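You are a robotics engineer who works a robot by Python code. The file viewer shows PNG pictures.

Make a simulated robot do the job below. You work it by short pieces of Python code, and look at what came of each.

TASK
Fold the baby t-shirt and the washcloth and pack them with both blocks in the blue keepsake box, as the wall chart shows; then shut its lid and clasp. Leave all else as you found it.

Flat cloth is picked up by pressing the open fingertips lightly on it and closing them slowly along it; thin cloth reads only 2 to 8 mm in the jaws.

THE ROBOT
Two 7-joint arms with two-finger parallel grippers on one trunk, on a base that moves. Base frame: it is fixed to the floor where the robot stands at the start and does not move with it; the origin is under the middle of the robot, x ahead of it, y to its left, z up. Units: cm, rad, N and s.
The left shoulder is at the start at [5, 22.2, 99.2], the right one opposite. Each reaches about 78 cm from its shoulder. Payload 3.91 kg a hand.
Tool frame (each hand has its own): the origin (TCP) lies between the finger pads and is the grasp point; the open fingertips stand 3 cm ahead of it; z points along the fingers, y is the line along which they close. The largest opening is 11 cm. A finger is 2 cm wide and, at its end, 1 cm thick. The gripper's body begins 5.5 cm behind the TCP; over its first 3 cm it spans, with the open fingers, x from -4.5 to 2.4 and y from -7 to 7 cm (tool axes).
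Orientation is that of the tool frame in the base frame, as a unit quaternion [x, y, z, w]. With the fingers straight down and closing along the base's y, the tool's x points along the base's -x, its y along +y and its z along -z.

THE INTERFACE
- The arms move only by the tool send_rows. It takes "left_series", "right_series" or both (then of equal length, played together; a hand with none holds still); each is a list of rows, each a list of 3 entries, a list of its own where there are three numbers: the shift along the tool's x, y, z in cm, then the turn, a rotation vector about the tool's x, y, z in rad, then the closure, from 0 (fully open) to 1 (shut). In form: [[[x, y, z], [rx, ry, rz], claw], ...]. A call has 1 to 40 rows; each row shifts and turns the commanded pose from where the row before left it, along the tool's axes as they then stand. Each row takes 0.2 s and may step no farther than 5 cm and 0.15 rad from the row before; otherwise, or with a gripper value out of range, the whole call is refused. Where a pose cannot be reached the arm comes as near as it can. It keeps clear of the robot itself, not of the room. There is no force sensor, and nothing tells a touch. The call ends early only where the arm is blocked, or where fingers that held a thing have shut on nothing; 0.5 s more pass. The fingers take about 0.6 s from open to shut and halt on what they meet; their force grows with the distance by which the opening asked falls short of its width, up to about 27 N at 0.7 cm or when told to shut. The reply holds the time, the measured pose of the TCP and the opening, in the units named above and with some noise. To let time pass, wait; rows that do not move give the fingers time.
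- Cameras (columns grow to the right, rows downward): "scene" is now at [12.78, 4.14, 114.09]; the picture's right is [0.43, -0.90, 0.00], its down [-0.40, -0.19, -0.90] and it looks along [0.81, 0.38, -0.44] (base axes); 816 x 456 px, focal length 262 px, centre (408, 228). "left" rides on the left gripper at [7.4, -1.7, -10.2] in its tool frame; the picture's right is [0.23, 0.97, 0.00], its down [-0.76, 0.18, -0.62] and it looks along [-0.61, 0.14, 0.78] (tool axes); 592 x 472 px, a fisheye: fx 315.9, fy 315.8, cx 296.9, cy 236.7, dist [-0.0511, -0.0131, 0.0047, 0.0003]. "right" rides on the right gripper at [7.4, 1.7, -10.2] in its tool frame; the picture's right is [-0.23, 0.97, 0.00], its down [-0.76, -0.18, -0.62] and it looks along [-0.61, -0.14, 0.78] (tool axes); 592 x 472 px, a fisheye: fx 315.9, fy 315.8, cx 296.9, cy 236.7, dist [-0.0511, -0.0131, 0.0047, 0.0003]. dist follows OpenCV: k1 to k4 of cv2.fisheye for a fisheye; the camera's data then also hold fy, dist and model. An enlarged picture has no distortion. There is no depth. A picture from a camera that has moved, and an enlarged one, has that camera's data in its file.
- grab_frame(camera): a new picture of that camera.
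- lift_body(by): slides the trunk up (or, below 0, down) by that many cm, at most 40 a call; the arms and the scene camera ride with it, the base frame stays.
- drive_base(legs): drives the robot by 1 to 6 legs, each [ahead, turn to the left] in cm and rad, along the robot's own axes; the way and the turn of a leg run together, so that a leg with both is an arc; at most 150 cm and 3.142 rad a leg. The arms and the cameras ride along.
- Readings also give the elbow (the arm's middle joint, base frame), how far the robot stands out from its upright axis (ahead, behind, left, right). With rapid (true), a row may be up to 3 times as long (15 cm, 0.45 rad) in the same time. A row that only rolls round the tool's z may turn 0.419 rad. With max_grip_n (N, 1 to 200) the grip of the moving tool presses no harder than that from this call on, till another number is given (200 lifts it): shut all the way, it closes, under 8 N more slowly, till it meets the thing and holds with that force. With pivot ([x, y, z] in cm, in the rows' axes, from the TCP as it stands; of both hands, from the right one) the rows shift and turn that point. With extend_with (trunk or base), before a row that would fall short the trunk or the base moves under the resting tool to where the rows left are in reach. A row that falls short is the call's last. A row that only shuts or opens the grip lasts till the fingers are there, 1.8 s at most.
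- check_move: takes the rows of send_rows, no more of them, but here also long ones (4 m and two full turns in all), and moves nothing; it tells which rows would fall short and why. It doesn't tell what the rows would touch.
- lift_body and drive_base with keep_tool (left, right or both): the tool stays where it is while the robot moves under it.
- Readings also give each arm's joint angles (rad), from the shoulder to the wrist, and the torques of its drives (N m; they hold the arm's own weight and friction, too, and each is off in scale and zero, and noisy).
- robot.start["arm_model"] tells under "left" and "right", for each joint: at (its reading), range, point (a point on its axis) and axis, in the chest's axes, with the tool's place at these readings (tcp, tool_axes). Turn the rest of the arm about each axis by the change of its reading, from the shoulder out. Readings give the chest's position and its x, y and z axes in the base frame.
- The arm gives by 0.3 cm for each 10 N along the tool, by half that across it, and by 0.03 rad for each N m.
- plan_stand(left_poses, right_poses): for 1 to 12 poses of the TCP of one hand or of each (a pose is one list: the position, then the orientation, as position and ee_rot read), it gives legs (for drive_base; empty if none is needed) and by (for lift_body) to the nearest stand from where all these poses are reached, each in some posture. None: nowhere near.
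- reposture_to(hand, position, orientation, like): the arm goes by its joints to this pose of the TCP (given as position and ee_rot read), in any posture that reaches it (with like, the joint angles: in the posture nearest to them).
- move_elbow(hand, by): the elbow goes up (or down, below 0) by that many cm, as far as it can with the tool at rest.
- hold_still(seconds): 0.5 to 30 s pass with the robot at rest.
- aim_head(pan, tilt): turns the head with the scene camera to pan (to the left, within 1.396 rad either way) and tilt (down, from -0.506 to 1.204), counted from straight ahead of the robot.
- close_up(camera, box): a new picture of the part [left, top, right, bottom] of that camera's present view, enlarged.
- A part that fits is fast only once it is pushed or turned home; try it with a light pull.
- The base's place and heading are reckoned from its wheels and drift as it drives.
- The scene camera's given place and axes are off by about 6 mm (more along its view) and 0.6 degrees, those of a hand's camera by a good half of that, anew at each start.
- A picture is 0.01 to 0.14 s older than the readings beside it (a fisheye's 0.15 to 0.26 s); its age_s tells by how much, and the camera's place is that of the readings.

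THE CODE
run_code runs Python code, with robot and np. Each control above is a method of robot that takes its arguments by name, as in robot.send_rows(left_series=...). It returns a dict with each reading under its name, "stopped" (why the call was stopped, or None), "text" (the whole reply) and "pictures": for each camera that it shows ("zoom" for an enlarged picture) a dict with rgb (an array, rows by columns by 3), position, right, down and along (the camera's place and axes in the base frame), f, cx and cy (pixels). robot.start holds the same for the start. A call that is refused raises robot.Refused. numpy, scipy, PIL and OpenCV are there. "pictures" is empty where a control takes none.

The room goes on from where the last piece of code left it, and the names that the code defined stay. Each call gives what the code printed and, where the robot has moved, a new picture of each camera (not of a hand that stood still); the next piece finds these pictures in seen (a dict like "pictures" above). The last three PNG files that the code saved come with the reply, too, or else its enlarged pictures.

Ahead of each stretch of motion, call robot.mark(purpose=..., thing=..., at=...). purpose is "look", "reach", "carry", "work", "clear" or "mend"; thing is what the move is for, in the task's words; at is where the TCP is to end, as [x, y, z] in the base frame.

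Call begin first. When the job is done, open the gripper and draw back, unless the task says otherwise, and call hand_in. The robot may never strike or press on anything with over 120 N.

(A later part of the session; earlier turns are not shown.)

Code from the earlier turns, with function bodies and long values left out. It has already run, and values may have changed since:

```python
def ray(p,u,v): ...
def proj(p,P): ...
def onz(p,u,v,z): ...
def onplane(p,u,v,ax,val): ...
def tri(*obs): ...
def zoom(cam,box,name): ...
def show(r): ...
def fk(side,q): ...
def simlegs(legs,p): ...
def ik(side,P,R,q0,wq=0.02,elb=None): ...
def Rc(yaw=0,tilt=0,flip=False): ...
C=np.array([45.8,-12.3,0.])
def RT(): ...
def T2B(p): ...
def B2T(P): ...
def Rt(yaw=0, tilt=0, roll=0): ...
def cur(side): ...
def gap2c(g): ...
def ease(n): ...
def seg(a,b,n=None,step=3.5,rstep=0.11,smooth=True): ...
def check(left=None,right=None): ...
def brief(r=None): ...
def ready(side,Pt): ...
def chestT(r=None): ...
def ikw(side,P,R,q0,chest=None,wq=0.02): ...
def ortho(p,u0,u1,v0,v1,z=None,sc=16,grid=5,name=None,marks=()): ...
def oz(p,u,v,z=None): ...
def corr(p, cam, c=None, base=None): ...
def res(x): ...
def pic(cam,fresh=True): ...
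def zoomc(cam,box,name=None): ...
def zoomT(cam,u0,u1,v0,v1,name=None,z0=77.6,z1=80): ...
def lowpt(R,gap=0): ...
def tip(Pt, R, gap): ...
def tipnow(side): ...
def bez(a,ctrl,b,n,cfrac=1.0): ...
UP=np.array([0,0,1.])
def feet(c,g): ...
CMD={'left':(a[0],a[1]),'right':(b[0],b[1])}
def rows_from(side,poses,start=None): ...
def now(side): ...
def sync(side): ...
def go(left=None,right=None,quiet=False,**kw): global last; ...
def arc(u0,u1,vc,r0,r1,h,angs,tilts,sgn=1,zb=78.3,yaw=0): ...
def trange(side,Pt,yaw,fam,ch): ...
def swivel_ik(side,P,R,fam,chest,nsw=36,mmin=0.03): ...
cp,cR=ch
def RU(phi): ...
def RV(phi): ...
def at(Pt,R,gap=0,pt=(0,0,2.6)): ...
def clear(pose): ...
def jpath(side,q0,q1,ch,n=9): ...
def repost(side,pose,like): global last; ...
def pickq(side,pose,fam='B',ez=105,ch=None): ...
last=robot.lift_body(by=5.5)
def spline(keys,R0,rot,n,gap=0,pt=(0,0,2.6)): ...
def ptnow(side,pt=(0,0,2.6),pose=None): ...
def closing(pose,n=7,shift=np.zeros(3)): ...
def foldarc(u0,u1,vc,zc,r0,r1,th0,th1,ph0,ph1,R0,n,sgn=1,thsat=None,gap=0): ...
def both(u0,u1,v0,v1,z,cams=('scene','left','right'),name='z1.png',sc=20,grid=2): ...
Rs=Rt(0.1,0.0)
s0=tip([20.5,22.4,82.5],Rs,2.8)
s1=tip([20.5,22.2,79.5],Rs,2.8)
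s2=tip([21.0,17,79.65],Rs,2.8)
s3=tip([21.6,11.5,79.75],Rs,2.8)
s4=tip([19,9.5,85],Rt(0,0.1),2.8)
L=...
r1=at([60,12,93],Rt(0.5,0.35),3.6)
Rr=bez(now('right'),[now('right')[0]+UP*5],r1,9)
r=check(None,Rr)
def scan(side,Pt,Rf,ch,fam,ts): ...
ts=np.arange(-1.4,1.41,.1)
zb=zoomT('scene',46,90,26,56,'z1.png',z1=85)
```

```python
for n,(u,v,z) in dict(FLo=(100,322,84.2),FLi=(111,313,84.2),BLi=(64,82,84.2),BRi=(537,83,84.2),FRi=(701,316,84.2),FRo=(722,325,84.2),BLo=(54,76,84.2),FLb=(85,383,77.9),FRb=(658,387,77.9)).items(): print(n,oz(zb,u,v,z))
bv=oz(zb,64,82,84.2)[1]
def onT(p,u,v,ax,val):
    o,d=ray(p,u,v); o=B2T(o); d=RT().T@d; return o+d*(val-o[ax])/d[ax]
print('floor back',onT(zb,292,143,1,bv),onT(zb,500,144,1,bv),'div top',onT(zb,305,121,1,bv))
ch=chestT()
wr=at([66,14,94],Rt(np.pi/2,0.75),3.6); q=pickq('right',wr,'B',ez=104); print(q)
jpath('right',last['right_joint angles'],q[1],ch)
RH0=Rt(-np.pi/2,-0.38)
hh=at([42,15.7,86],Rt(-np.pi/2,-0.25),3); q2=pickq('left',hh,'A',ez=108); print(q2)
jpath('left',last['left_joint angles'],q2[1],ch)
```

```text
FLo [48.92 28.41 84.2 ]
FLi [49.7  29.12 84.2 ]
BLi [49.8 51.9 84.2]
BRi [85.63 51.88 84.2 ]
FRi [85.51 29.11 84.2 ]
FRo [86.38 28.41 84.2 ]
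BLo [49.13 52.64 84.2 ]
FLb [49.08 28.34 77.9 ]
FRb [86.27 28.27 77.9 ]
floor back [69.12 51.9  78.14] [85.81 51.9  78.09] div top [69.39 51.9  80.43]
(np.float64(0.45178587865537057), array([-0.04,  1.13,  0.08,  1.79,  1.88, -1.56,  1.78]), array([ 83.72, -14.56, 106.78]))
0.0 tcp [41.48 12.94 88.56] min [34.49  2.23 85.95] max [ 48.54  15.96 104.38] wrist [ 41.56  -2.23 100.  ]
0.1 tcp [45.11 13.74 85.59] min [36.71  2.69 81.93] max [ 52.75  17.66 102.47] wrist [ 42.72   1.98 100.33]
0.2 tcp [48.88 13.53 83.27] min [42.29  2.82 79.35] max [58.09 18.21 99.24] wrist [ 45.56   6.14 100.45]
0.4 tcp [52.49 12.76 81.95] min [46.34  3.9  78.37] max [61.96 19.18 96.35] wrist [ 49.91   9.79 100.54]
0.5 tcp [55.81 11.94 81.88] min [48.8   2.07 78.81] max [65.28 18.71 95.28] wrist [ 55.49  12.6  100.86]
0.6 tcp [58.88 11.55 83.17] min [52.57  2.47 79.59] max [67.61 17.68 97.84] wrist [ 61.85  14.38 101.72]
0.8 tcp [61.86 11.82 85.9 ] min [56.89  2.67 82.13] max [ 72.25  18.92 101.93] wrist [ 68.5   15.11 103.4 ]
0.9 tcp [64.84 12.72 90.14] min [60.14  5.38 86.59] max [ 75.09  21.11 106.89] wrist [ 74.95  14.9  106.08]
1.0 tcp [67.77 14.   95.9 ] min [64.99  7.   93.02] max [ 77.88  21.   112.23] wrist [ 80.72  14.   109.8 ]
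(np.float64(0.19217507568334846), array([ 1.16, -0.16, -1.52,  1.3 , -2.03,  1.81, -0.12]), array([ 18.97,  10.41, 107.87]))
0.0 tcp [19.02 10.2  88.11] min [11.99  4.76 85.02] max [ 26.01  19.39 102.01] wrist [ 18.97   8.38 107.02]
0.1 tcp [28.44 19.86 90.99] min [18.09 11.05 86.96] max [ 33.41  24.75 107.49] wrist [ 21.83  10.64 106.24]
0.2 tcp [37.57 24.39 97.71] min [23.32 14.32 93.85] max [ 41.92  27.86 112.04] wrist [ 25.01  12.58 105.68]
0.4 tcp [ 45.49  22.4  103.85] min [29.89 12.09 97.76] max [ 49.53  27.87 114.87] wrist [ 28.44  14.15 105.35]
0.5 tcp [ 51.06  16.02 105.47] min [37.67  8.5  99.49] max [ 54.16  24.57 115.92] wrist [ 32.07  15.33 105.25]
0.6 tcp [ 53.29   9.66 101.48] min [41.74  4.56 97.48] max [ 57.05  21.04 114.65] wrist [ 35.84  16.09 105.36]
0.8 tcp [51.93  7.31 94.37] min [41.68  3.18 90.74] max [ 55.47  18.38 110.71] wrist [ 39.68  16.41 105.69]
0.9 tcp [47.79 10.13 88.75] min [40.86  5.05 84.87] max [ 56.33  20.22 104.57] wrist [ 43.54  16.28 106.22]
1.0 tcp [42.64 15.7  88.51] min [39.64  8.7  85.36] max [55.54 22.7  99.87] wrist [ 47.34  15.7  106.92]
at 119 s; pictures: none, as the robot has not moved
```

```python
wr=at([64,14,95],Rt(np.pi/2,0.8),3.6); q=pickq('right',wr,'A',ez=106); print(q)
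jpath('right',last['right_joint angles'],q[1],ch)
```

```text
(np.float64(0.4717535155249879), array([-0.02,  1.11,  0.07,  1.83, -1.23,  1.54, -1.32]), array([ 83.52, -14.36, 106.39]))
0.0 tcp [41.48 12.94 88.56] min [34.49  2.23 85.95] max [ 48.54  15.96 104.38] wrist [ 41.56  -2.23 100.  ]
0.1 tcp [37.64 17.89 91.54] min [32.03  6.85 88.41] max [ 47.36  21.34 107.14] wrist [ 42.67   1.88 100.45]
0.2 tcp [36.81 22.25 96.05] min [32.63 10.47 92.27] max [ 49.01  26.18 109.64] wrist [ 45.4    5.95 100.71]
0.4 tcp [ 38.31  24.83 100.25] min [33.99 12.43 95.4 ] max [ 52.09  29.1  111.46] wrist [ 49.59   9.55 100.92]
0.5 tcp [ 41.14  25.33 102.72] min [36.79 13.15 97.13] max [ 55.45  29.67 112.79] wrist [ 54.95  12.35 101.32]
0.6 tcp [ 44.94  24.15 102.78] min [40.77 12.87 97.88] max [ 58.64  28.31 112.75] wrist [ 61.1   14.17 102.22]
0.8 tcp [ 50.09  21.81 100.82] min [46.1  11.61 97.1 ] max [ 62.51  26.42 113.11] wrist [ 67.55  14.96 103.88]
0.9 tcp [57.11 18.46 98.19] min [53.57  9.6  95.63] max [ 68.24  24.37 113.25] wrist [ 73.83  14.84 106.47]
1.0 tcp [65.87 14.01 96.82] min [63.02  7.   94.01] max [ 76.18  21.01 113.05] wrist [ 79.5   14.   110.05]
at 119 s; pictures: none, as the robot has not moved
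```

```python
robot.mark(purpose="clear", thing="baby t-shirt", at=wr[0].tolist())
repost('right',wr,q[1])
A=zoomT('scene',32,48,6,26,'z1.png'); Bq=zoomc('left',[440,70,592,250],'z2.png')
both(6,50,5,28,78.8,cams=('scene','right'),name='z3.png',sc=22)
```

```text
stopped None t 124.0 chest [ 34.57 -21.2  119.61]
left [19.01 10.17 88.11] gap 2.77 q [ 0.96  0.86 -1.42  2.27  0.98 -1.55 -1.76] elb [ -8.92   1.11 107.9 ] tq [ 7.19  1.44  4.37  1.31 -0.17  0.08  0.03]
right [65.85 13.96 96.89] gap 3.56 q [-0.03  1.13  0.07  1.83 -1.22  1.52 -1.32] elb [ 83.74 -14.5  106.8 ] tq [ 8.26  7.48  6.42  1.37  0.58 -0.27 -0.11]
at 124 s; pictures: scene, right, z1.png, z2.png, z3.png
```

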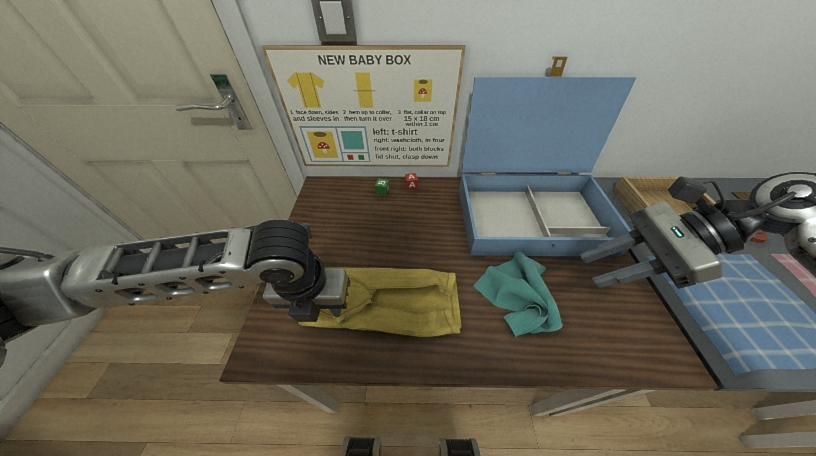

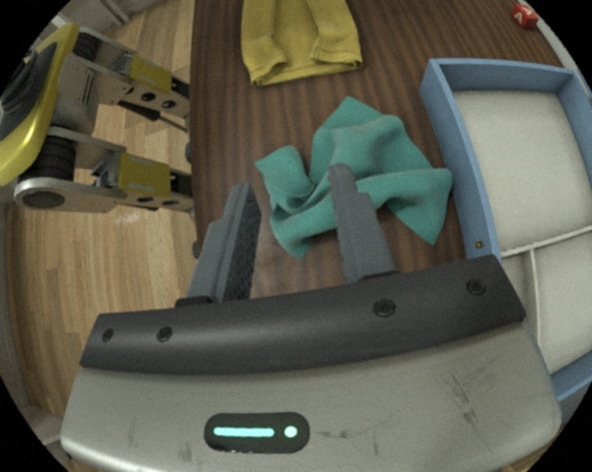

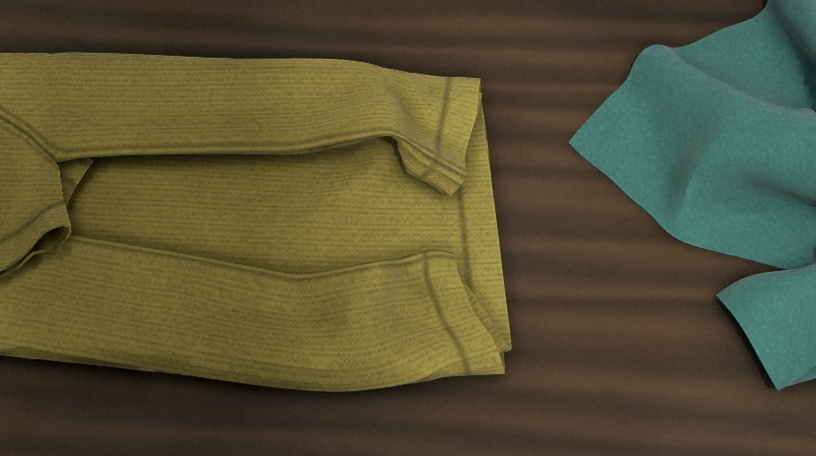

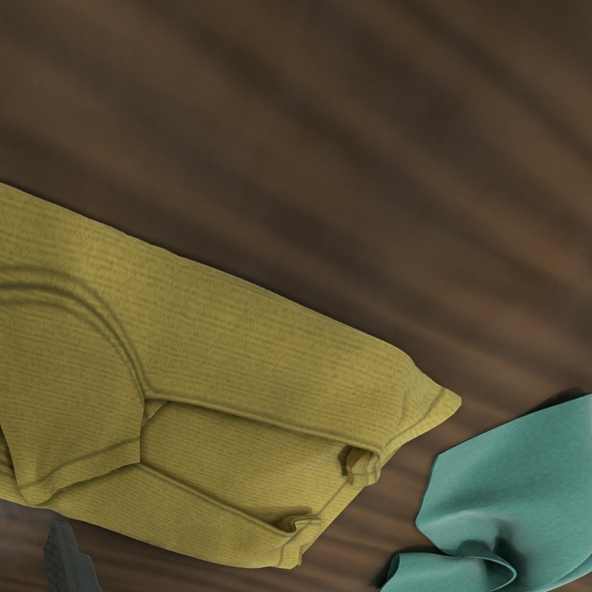

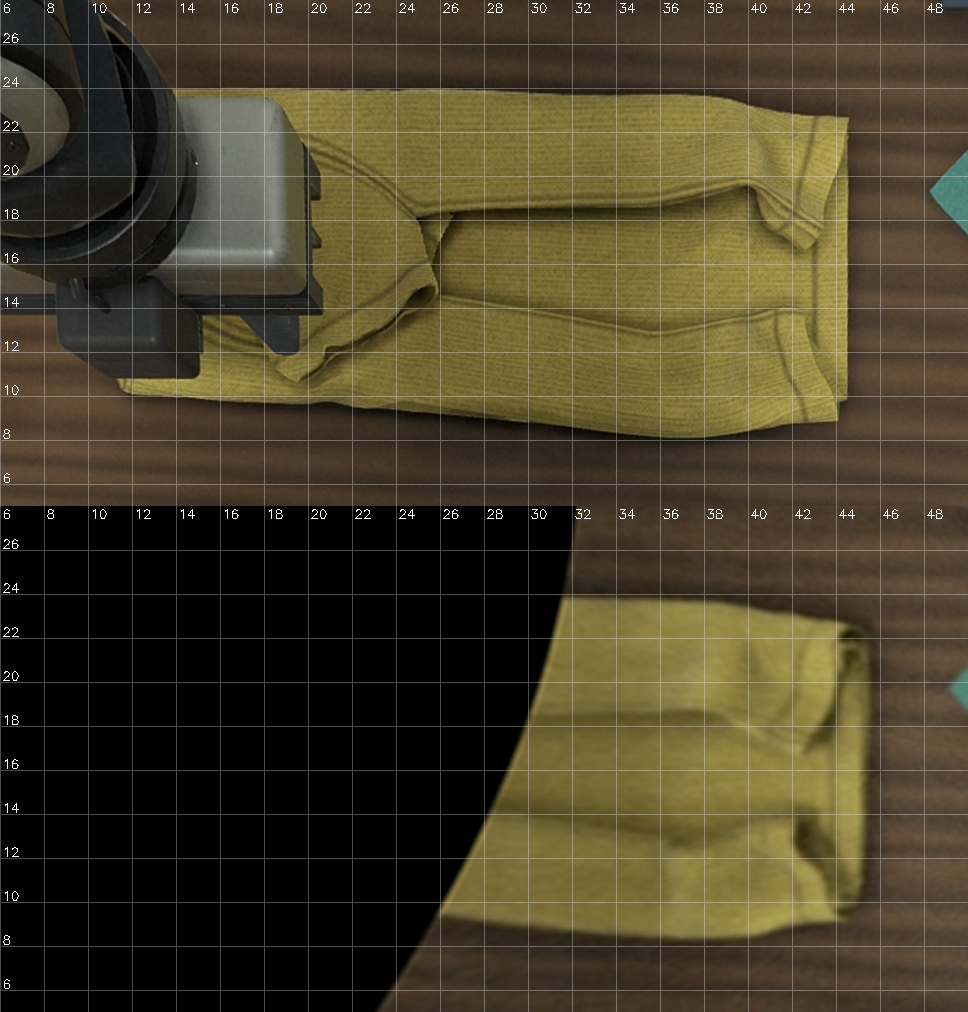

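```python
RH0=Rt(-np.pi/2,-0.36)
hh=at([42,15.3,85],Rt(-np.pi/2,-0.3),3); q2=pickq('left',hh,'A',ez=109); print(q2)
robot.mark(purpose="reach", thing="baby t-shirt hem", at=hh[0].tolist())
repost('left',hh,q2[1])
gh=tip([42.6,15.3,77.9],RH0,5.2); pL=ptnow('left',pose=gh); print(pL,clear(gh))
def foldU(v0,v1,uc,zc,r0,r1,th0,th1,ph0,ph1,R0,n,gap=0):
    # carries the pinch from the +u side of the line u=uc over to its -u side
    out=[]
    for t in ease(n):
        th=th0+(th1-th0)*t; r=r0+(r1-r0)*t
        out.append(at([uc+r*np.cos(th),v0+(v1-v0)*t,zc+r*np.sin(th)],RV(-(ph0+(ph1-ph0)*t))@R0,gap))
    return out
F_=foldU(15.3,17,28,78.8,13.5,12.5,0,np.radians(150),0,1.75,RH0,20); print(clear(F_[-1]),RT().T@F_[-1][1])
r=check(seg(now('left'),gh,5)+F_)
A=zoomT('scene',6,48,6,26,'z1.png')
both(6,50,5,28,78.5,cams=('scene','left'),name='z3.png',sc=22)
```

```text
(np.float64(0.20116993801431532), array([ 1.22, -0.2 , -1.65,  1.25, -1.93,  1.76, -0.1 ]), array([ 20.14,  10.71, 109.54]))
stopped None t 128.6 chest [ 34.57 -21.19 119.59]
left [42.78 15.29 87.47] gap 2.77 q [ 1.23 -0.2  -1.67  1.24 -1.9   1.74 -0.09] elb [ 20.26  10.87 109.9 ] tq [10.61 -3.59  4.48 -0.1  -0.08  0.37 -0.01]
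right [65.85 13.96 96.86] gap 3.56 q [-0.03  1.12  0.07  1.83 -1.22  1.52 -1.32] elb [ 83.74 -14.5  106.8 ] tq [ 7.96  7.45  7.11  1.19  0.69 -0.23 -0.13]
[41.81 15.3  78.63] (np.float64(77.9), np.float64(85.0))
(np.float64(84.0), np.float64(82.1)) [[ 0.18  0.    0.98]
 [-0.   -1.    0.  ]
 [ 0.98  0.   -0.18]]
every row is in reach
at 129 s; pictures: scene, left, z1.png, z3.png
```

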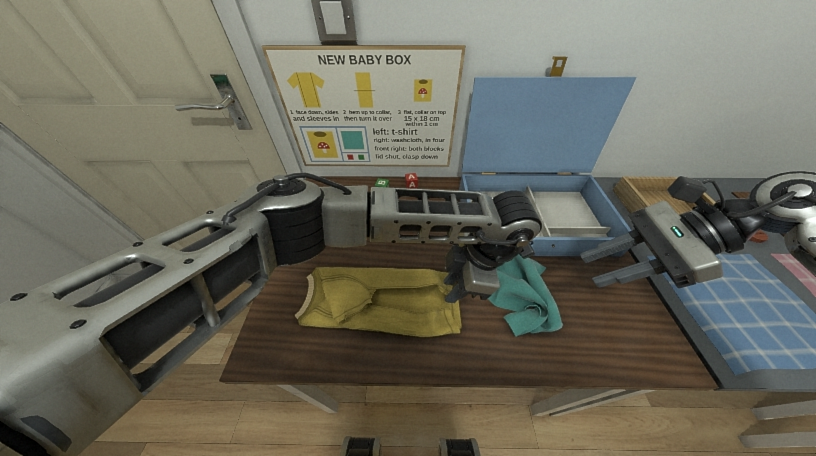

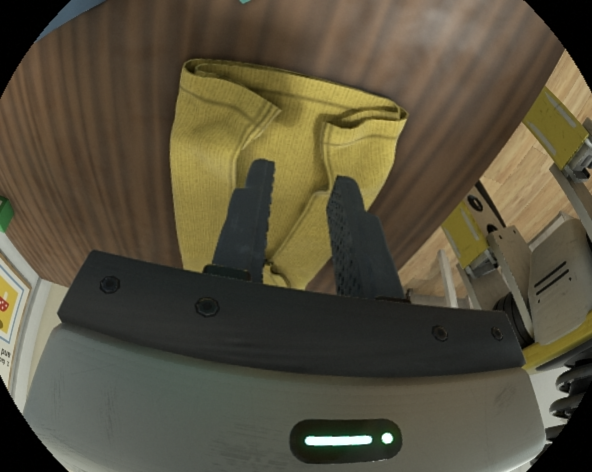

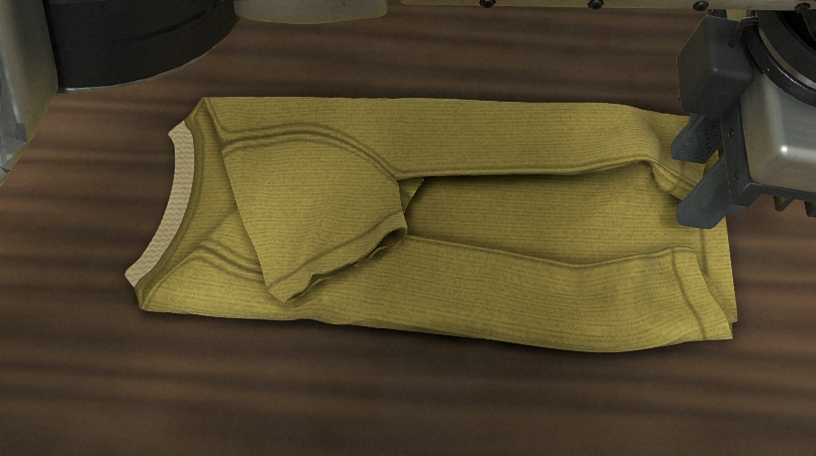

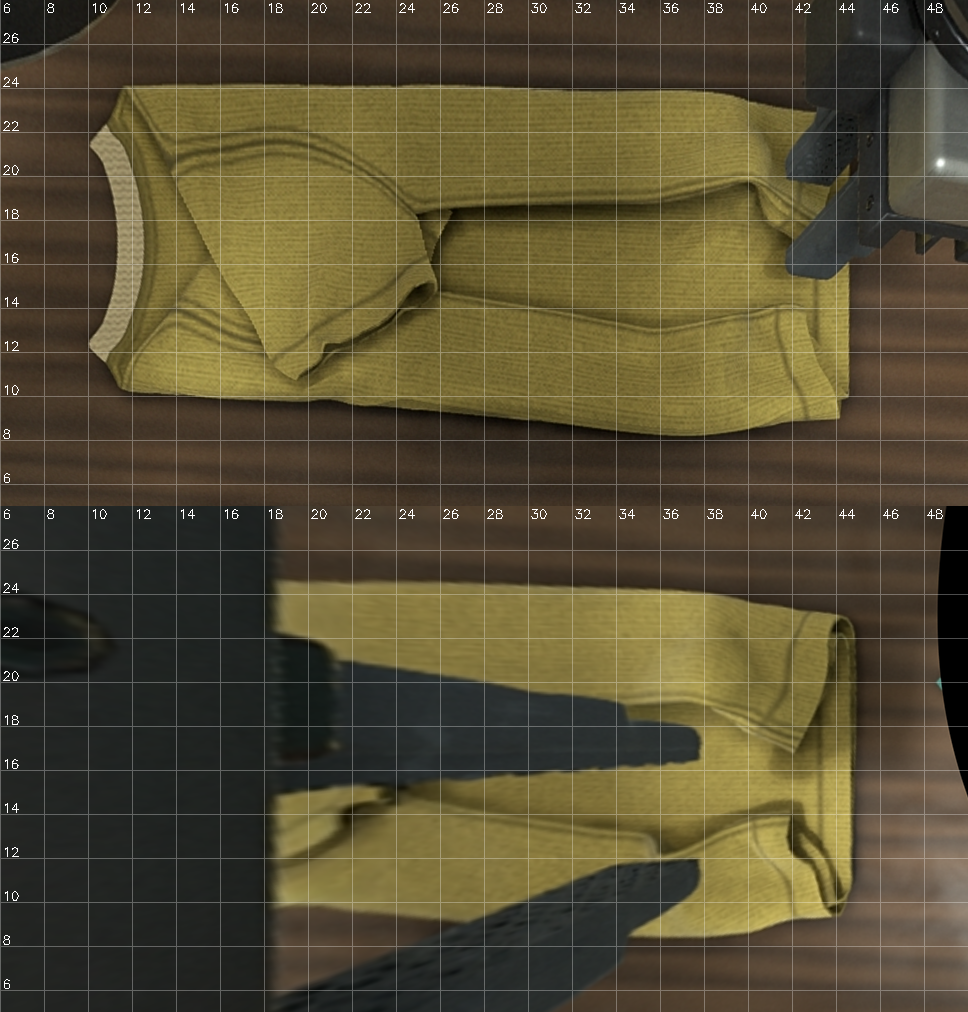

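```python
gh=tip([42.6,15.4,77.9],RH0,5.2)
robot.mark(purpose="reach", thing="baby t-shirt hem", at=gh[0].tolist())
h1=tip([42.6,15.4,81],RH0,5.2)
go(seg(now('left'),h1,3)+seg(h1,gh,4))
if 0.1<cur('left')[0][2]-CMD['left'][0][2]<1.0:
    robot.mark(purpose="work", thing="baby t-shirt hem", at=gh[0].tolist())
    go(closing(now('left'),9))
    zoomc('left',[150,60,450,300],'z1.png')
    both(6,50,5,28,78.5,cams=('scene',),name='z3.png',sc=22)
```

```text
stopped None t 130.5 chest [ 34.54 -21.27 119.61]
left [42.72 15.44 81.52] gap 5.15 q [ 1.14 -0.28 -1.77  1.03 -1.96  1.66 -0.16] elb [ 22.5    9.02 107.5 ] tq [ 6.71 -3.1   2.37 -0.64 -0.07 -0.79  0.04]
right [65.82 13.95 96.84] gap 3.56 q [-0.03  1.12  0.07  1.83 -1.22  1.52 -1.32] elb [ 83.62 -14.42 106.8 ] tq [ 8.34  6.91  6.85  0.76  0.58 -0.22 -0.19]
left tip [42.61 15.43 78.36] lag [-0.    0.04  0.46] 0.004
right tip [64.37 13.96 94.03] lag [-0.03 -0.01 -0.05] 0.002
stopped None t 137.6 chest [ 34.55 -21.27 119.59]
left [42.85 15.39 81.53] gap 0.65 q [ 1.14 -0.29 -1.78  1.03 -1.96  1.66 -0.16] elb [ 22.6    9.04 107.5 ] tq [ 6.5  -2.28  2.27 -0.78 -0.2  -0.68  0.05]
right [65.82 13.96 96.86] gap 3.56 q [-0.03  1.12  0.07  1.83 -1.22  1.52 -1.32] elb [ 83.62 -14.42 106.8 ] tq [ 8.11  7.28  6.85  1.11  0.65 -0.2  -0.17]
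left tip [42.73 15.39 78.37] lag [ 0.13 -0.01  0.47] 0.004
right tip [64.37 13.97 94.05] lag [-0.03 -0.01 -0.03] 0.003
at 138 s; pictures: scene, left, z1.png, z3.png
```

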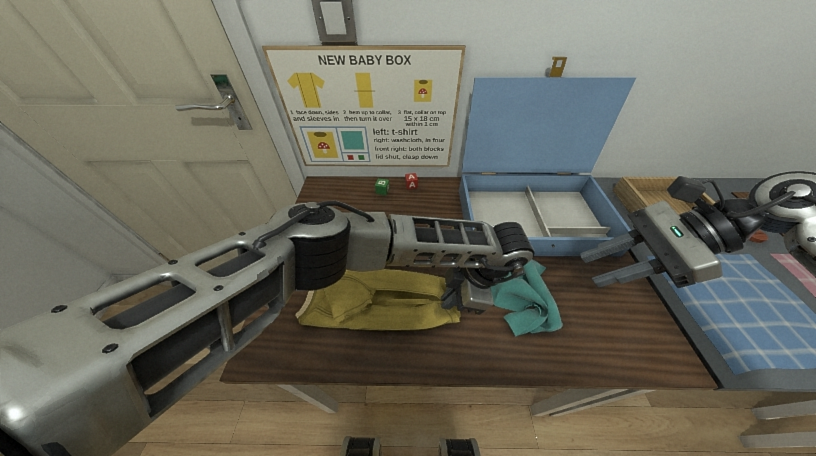

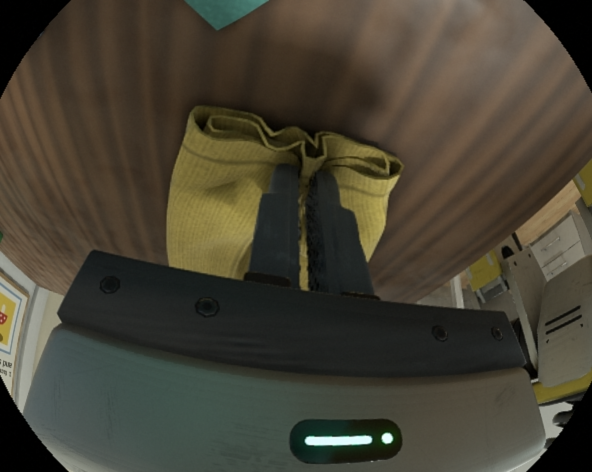

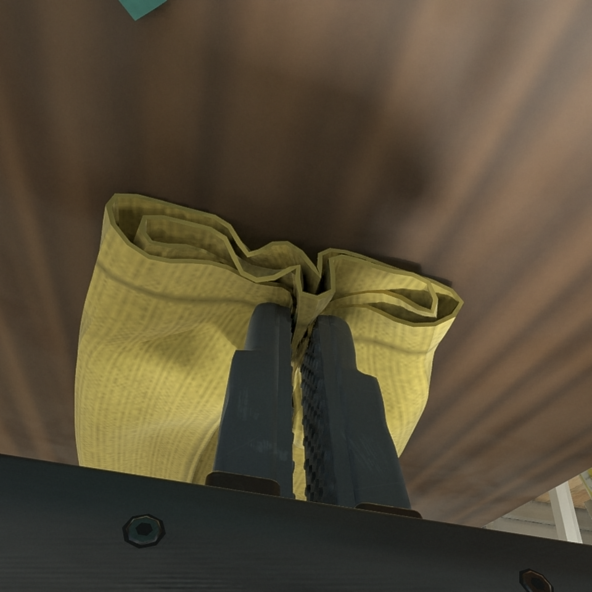

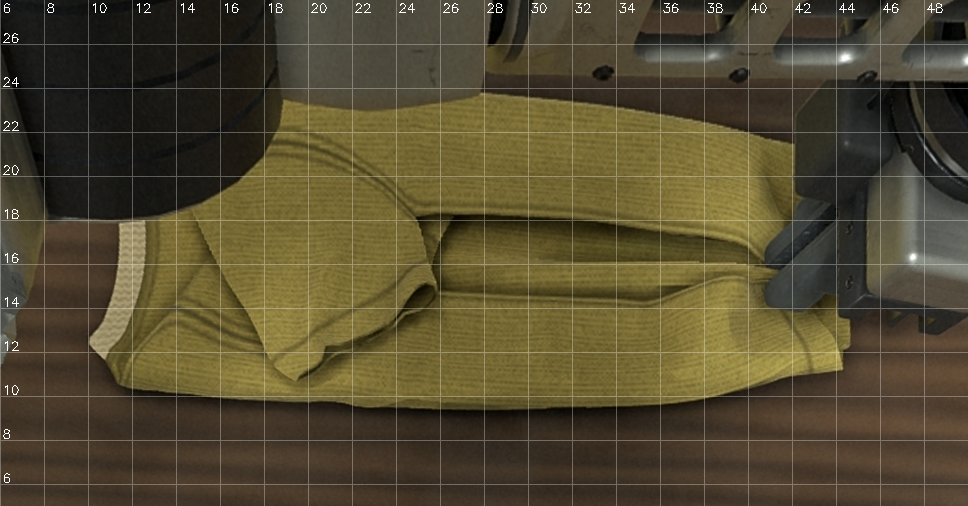

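```python
pL=ptnow('left'); print(pL)
L=foldU(15.4,16.3,28,78.8,pL[0]-28,13.0,0.0,np.radians(135),0,1.72,RH0,22)
r=check(L)
if 'short' not in r['text']:
    robot.mark(purpose="work", thing="baby t-shirt hem", at=L[-1][0].tolist())
    go(L)
    A=zoomT('scene',6,40,6,26,'z1.png',z1=90); Bq=zoomc('right',[200,0,400,110],'z2.png')
    both(6,40,5,28,78.8,cams=('scene',),name='z3.png',sc=22)
```

```text
[41.81 15.4  78.63]
every row is in reach
stopped None t 142.6 chest [ 34.57 -21.19 119.59]
left [16.23 16.29 88.49] gap 0.47 q [ 0.4   1.   -0.9   1.54 -0.59  1.09 -1.9 ] elb [-11.97  -8.34 104.2 ] tq [6.7  6.13 4.66 1.82 0.65 0.3  0.06]
right [65.84 14.01 96.82] gap 3.56 q [-0.03  1.12  0.07  1.83 -1.22  1.52 -1.32] elb [ 83.62 -14.42 106.8 ] tq [ 8.2   7.37  6.88  1.02  0.67 -0.19 -0.16]
left tip [18.96 16.31 86.89] lag [-0.04 -0.01 -0.05] 0.008
right tip [64.39 14.02 94.01] lag [-0.01  0.05 -0.07] 0.0
at 143 s; pictures: scene, left, z1.png, z2.png, z3.png
```

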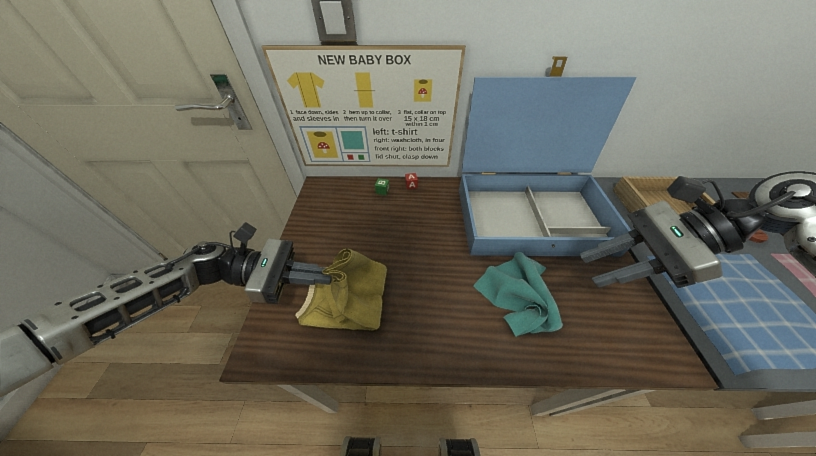

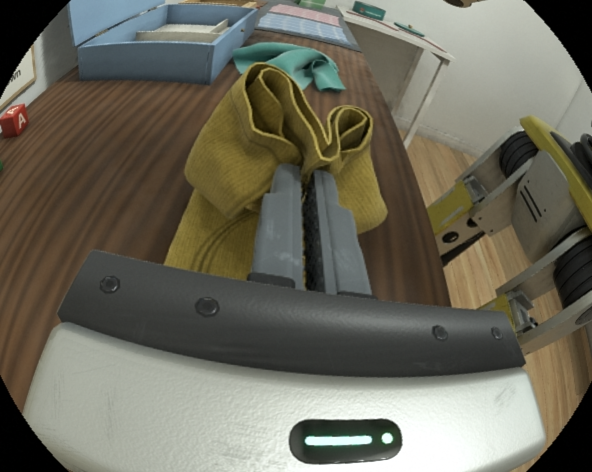

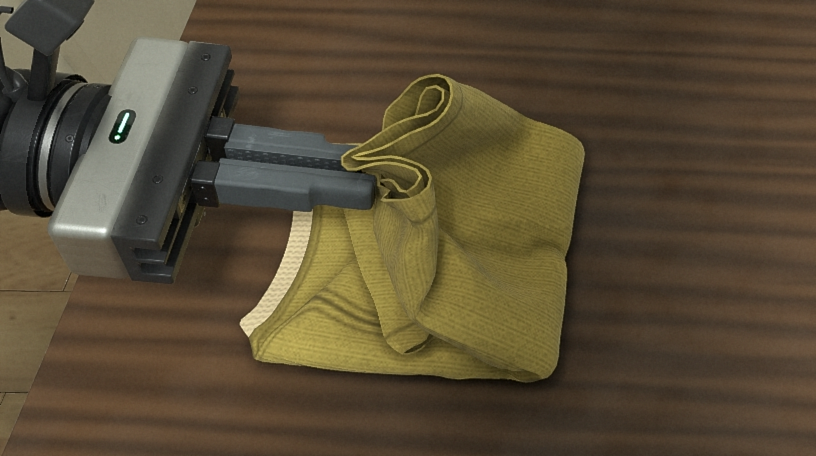

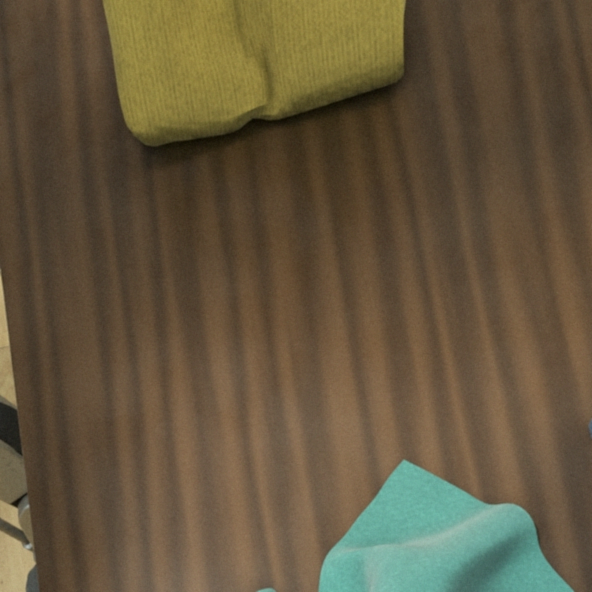

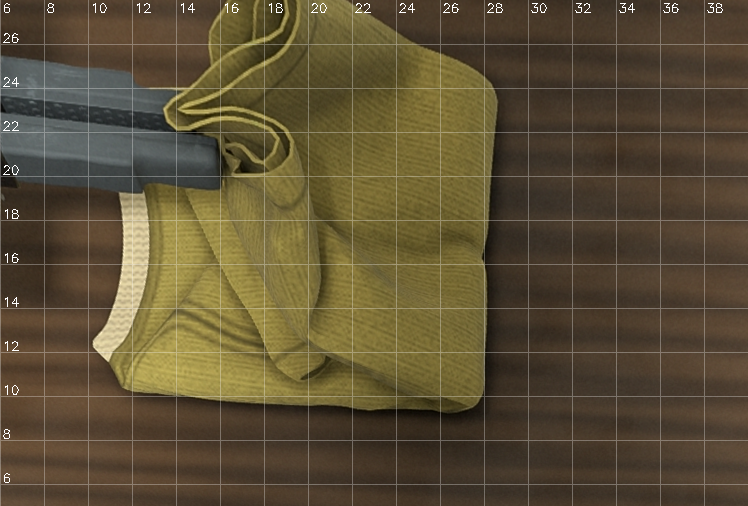

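```python
RP=Rt(np.pi/2,0.7)
p1=tip([26.6,16.6,78.65],RP,8.0); p0=tip([28,16.6,83],RP,8.0)
Rr=bez(now('right'),[p0[0]+T2B([10,0,4])-C],p0,13)+seg(p0,p1,5)
r=check(None,Rr)
if 'short' not in r['text']:
    robot.mark(purpose="work", thing="baby t-shirt crease", at=p1[0].tolist())
    go(None,Rr)
    RLe=RV(-2.02)@RH0
    l1=at([16.0,16.5,85.4],RLe); print(clear(l1))
    L=bez(now('left'),[at([17,16.4,87],RLe)[0]],l1,6)
    r=check(L)
    if 'short' not in r['text']:
        robot.mark(purpose="work", thing="baby t-shirt hem", at=l1[0].tolist())
        go(L)
    A=zoomT('scene',6,40,6,26,'z1.png',z1=90)
    both(6,40,5,28,78.8,cams=('scene',),name='z3.png',sc=22)
```

```text
every row is in reach
stopped None t 147.0 chest [ 34.58 -21.22 119.6 ]
left [16.26 16.26 88.49] gap 0.47 q [ 0.4   1.   -0.9   1.54 -0.59  1.08 -1.9 ] elb [-11.97  -8.34 104.2 ] tq [6.66 5.67 4.78 1.24 0.8  0.41 0.01]
right [27.69 16.59 81.79] gap 7.96 q [ 0.45  0.22 -0.89  1.6  -2.19  1.18 -0.75] elb [61.74 -2.13 93.7 ] tq [ 8.95 -0.92  2.13  2.01  0.02  0.   -0.19]
left tip [18.99 16.28 86.89] lag [-0.   -0.04 -0.05] 0.007
right tip [26.5  16.58 78.86] lag [-0.08 -0.01  0.2 ] 0.01
(np.float64(84.4), np.float64(79.8))
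every row is in reach
stopped None t 148.6 chest [ 34.58 -21.23 119.59]
left [13.42 16.49 85.19] gap 0.47 q [ 0.36  0.8  -0.84  1.11 -0.42  1.48 -2.14] elb [-7.88 -7.33 99.6 ] tq [7.29 6.76 4.2  1.53 0.83 0.55 0.05]
right [27.67 16.58 81.8 ] gap 7.96 q [ 0.45  0.22 -0.89  1.6  -2.19  1.17 -0.75] elb [61.76 -2.23 93.7 ] tq [ 9.36 -0.8   1.93  2.18  0.02  0.21 -0.17]
left tip [16.5  16.49 84.46] lag [ 0.01 -0.01  0.02] 0.002
right tip [26.47 16.57 78.87] lag [-0.1  -0.02  0.21] 0.013
at 149 s; pictures: scene, right, left, z1.png, z3.png
```

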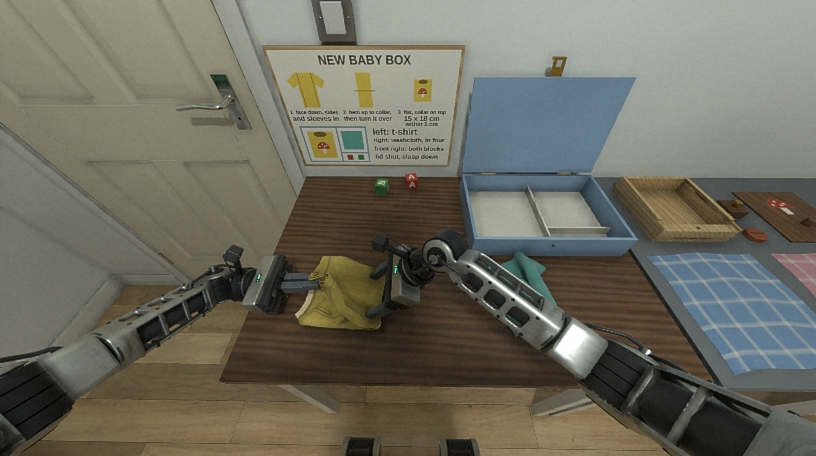

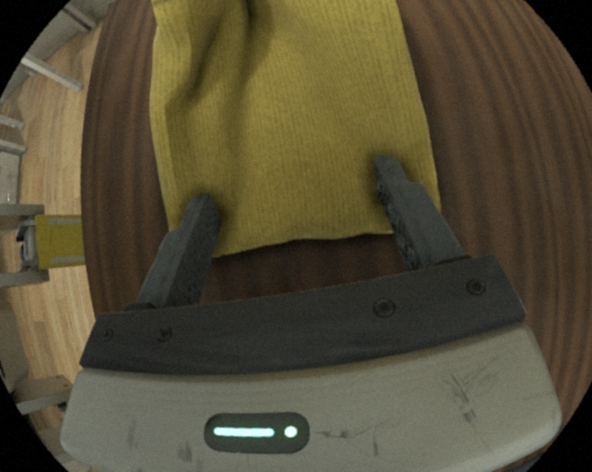

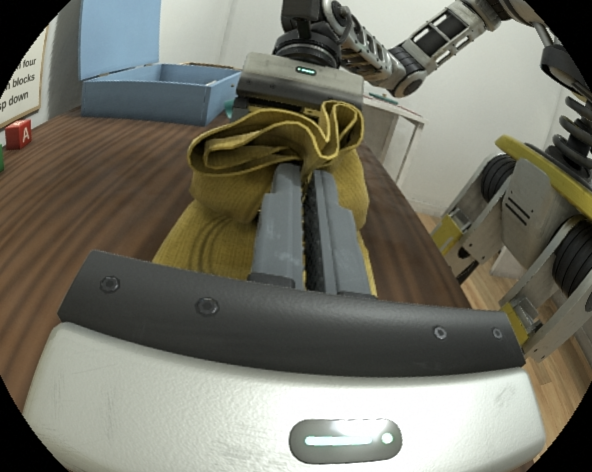

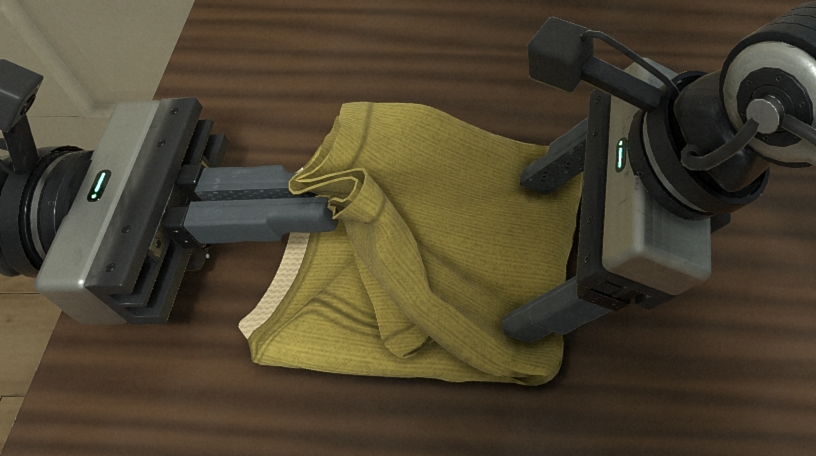

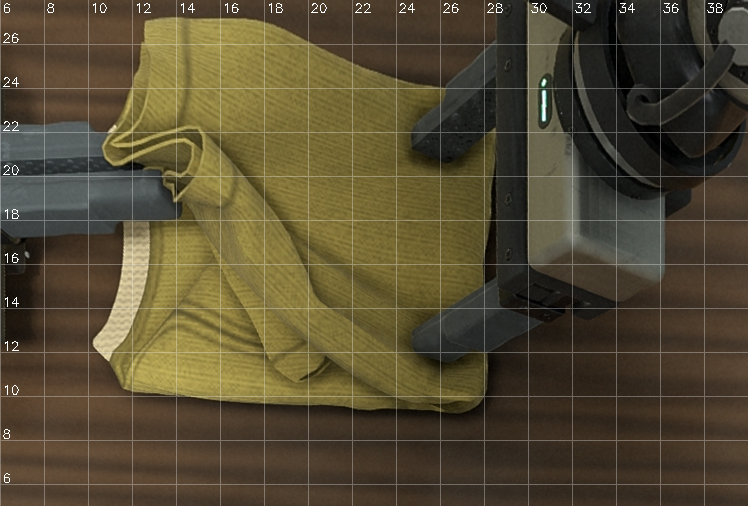

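```python
l2=at([15.3,16.3,85.0],RLe,1.0); l3=at([12,16.3,85.0],RLe,4.0); l4=at([3,15,89],RV(-1.5)@RH0,4.0)
L=seg(now('left'),l2,2,smooth=False)+seg(l2,l3,3,smooth=False)+bez(l3,[at([7,16,85.5],RLe)[0]],l4,6)
r=check(L)
if 'short' not in r['text']:
    robot.mark(purpose="clear", thing="baby t-shirt hem", at=l4[0].tolist())
    go(L)
    A=zoomT('scene',6,34,6,26,'z1.png',z1=82)
    both(6,40,5,28,79.3,cams=('scene','left'),name='z3.png',sc=22)
```

```text
every row is in reach
stopped None t 151.4 chest [ 34.58 -21.22 119.58]
left [ 0.59 14.95 90.01] gap 4.0 q [ 0.39  1.26 -0.81  1.38 -0.61  1.36 -1.96] elb [-15.56 -11.08 110.5 ] tq [ 5.52  8.89  5.21 -0.08  0.81  0.44  0.01]
right [27.69 16.58 81.78] gap 7.96 q [ 0.45  0.22 -0.89  1.6  -2.19  1.18 -0.75] elb [61.76 -2.23 93.7 ] tq [ 9.64 -0.76  2.11  2.54  0.    0.14 -0.12]
left tip [ 2.9  14.96 87.85] lag [-0.05 -0.05 -0.08] 0.004
right tip [26.5  16.57 78.85] lag [-0.08 -0.02  0.19] 0.01
at 151 s; pictures: scene, left, z1.png, z3.png
```

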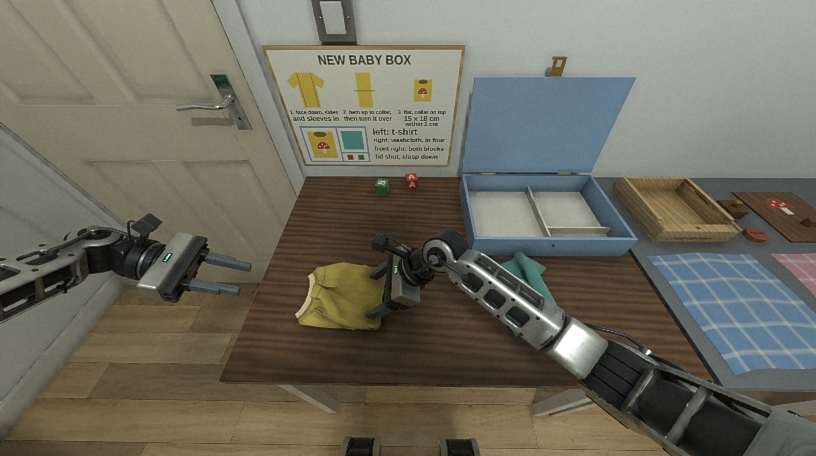

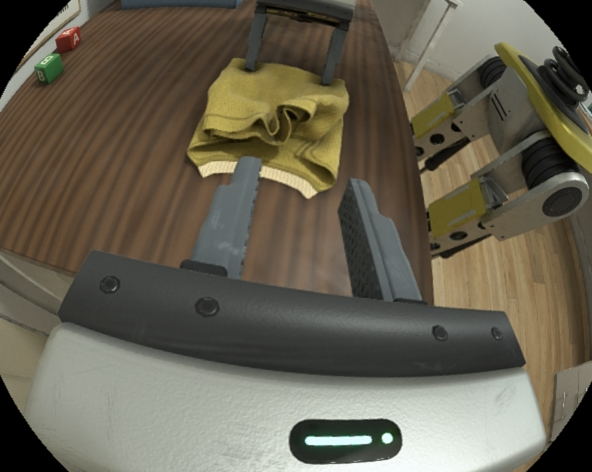

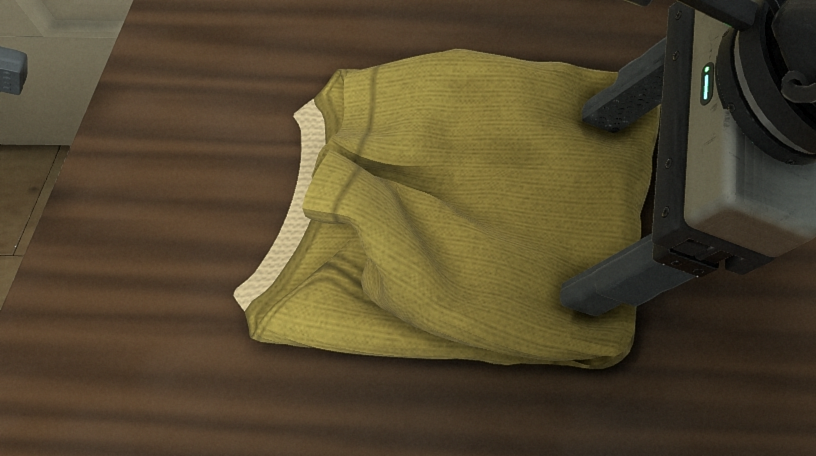

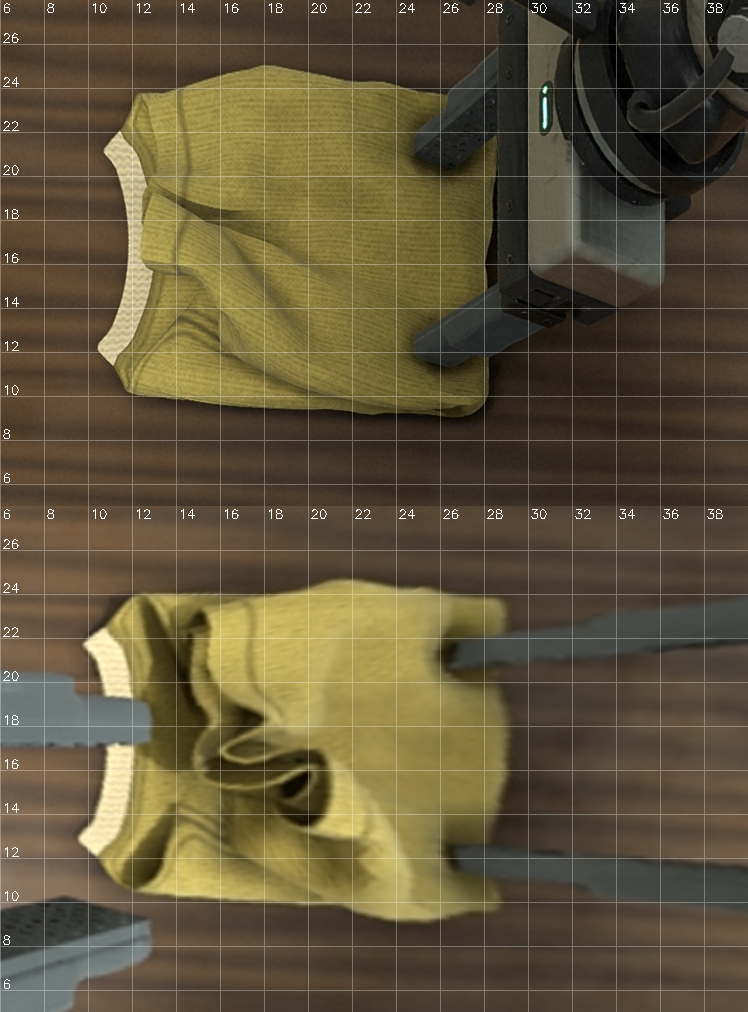

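```python
A=zoomT('scene',9,22,9,25,'z1.png',z1=83); Bq=zoomc('left',[180,60,360,204],'z2.png')
brief()
```

```text
stopped None t 151.4 chest [ 34.58 -21.22 119.58]
left [ 0.59 14.95 90.01] gap 4.0 q [ 0.39  1.26 -0.81  1.38 -0.61  1.36 -1.96] elb [-15.56 -11.08 110.5 ] tq [ 5.52  8.89  5.21 -0.08  0.81  0.44  0.01]
right [27.69 16.58 81.78] gap 7.96 q [ 0.45  0.22 -0.89  1.6  -2.19  1.18 -0.75] elb [61.76 -2.23 93.7 ] tq [ 9.64 -0.76  2.11  2.54  0.    0.14 -0.12]
at 151 s; pictures: z1.png, z2.png
```

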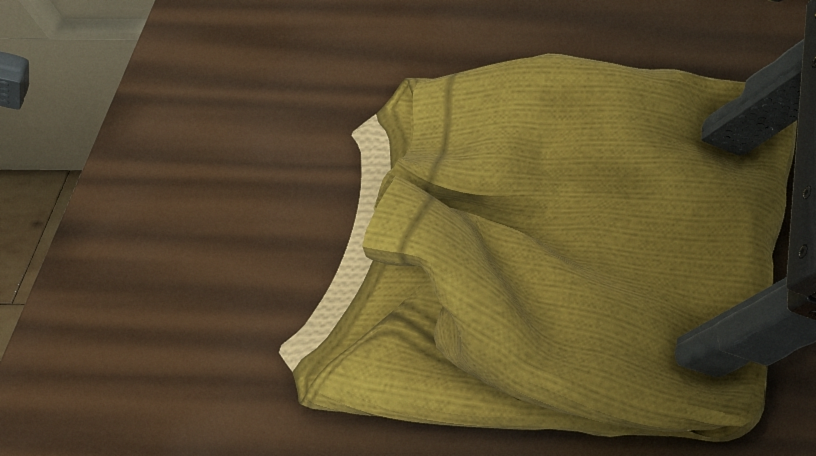

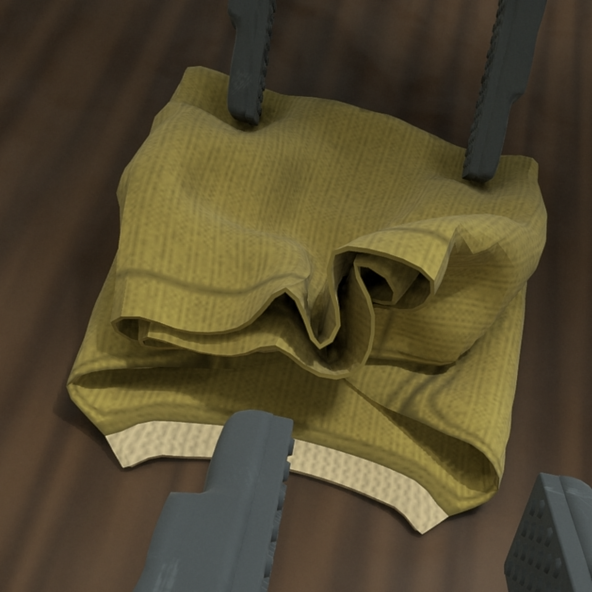

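```python
for n,ob in dict(loopnear=[(A,364,250),(Bq,434,280)],looptop=[(A,392,175),(Bq,345,250)],farcorner=[(A,414,80),(Bq,118,318)],farridge=[(A,394,165),(Bq,287,290)],collarN=[(A,279,351),(Bq,421,533)],collarF=[(A,352,134),(Bq,125,467)],
                 shN=[(A,300,406),(Bq,502,500)],knee=[(A,440,352),(Bq,462,362)],kink=[(A,425,266),(Bq,449,243)],farbulge=[(A,552,54),(Bq,119,190)]).items():
    X,e=tri(*ob); print(n,B2T(X),e)
```

```text
loopnear [14.54 13.89 84.03] [0.13, 0.13]
looptop [14.82 16.56 84.16] [0.01, 0.01]
farcorner [13.44 22.51 81.18] [0.04, 0.04]
farridge [14.25 17.85 82.8 ] [0.1, 0.1]
collarN [10.09 12.57 78.39] [0.09, 0.09]
collarF [10.35 21.74 78.38] [0.1, 0.1]
shN [11.64 10.25 78.92] [0.02, 0.02]
knee [16.43 12.03 79.57] [0.02, 0.02]
kink [16.66 13.5  83.65] [0.13, 0.13]
farbulge [18.72 23.76 81.14] [0.01, 0.01]
at 151 s; pictures: none, as the robot has not moved
```

```python
RS=Rt(-np.pi/2,0.3)
def spreadpose(u,vnear,vfar,z,R=None):
    # vnear, vfar: inner faces of the two fingers
    return tip([u,(vnear+vfar)/2,z],RS if R is None else R,vfar-vnear)
k0=spreadpose(14.8,18.3,18.8,87); k1=spreadpose(14.8,18.3,18.8,83.1); k2=spreadpose(14.8,15.6,17.0,82.4); k3=spreadpose(14.8,13.2,16.6,81.2); k4=spreadpose(14.8,11.6,16.6,80.2)
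L=bez(now('left'),[k0[0]+UP*2],k0,12)+seg(k0,k1,4)+seg(k1,k2,4,smooth=False)+seg(k2,k3,4,smooth=False)+seg(k3,k4,4,smooth=False)
r=check(L)
if 'short' not in r['text']:
    robot.mark(purpose="work", thing="baby t-shirt hem", at=k4[0].tolist())
    go(L)
    A=zoomT('scene',6,32,6,26,'z1.png',z1=82)
    both(6,40,5,28,79.5,cams=('scene',),name='z3.png',sc=22)
```

```text
every row is in reach
stopped None t 157.3 chest [ 34.58 -21.23 119.62]
left [14.93 14.12 83.29] gap 5.0 q [ 0.74  1.02 -1.21  1.98 -1.9   1.16 -0.71] elb [-12.15  -4.31 107.4 ] tq [ 6.39  4.26  4.84  1.62  0.02 -0.23  0.07]
right [27.69 16.58 81.78] gap 7.96 q [ 0.45  0.22 -0.89  1.6  -2.19  1.17 -0.75] elb [61.76 -2.23 93.7 ] tq [ 9.52 -1.03  2.18  2.22  0.03  0.04 -0.15]
left tip [14.87 14.12 80.13] lag [ 0.07  0.02 -0.07] 0.001
right tip [26.5  16.57 78.85] lag [-0.08 -0.02  0.19] 0.01
at 157 s; pictures: scene, left, z1.png, z3.png
```

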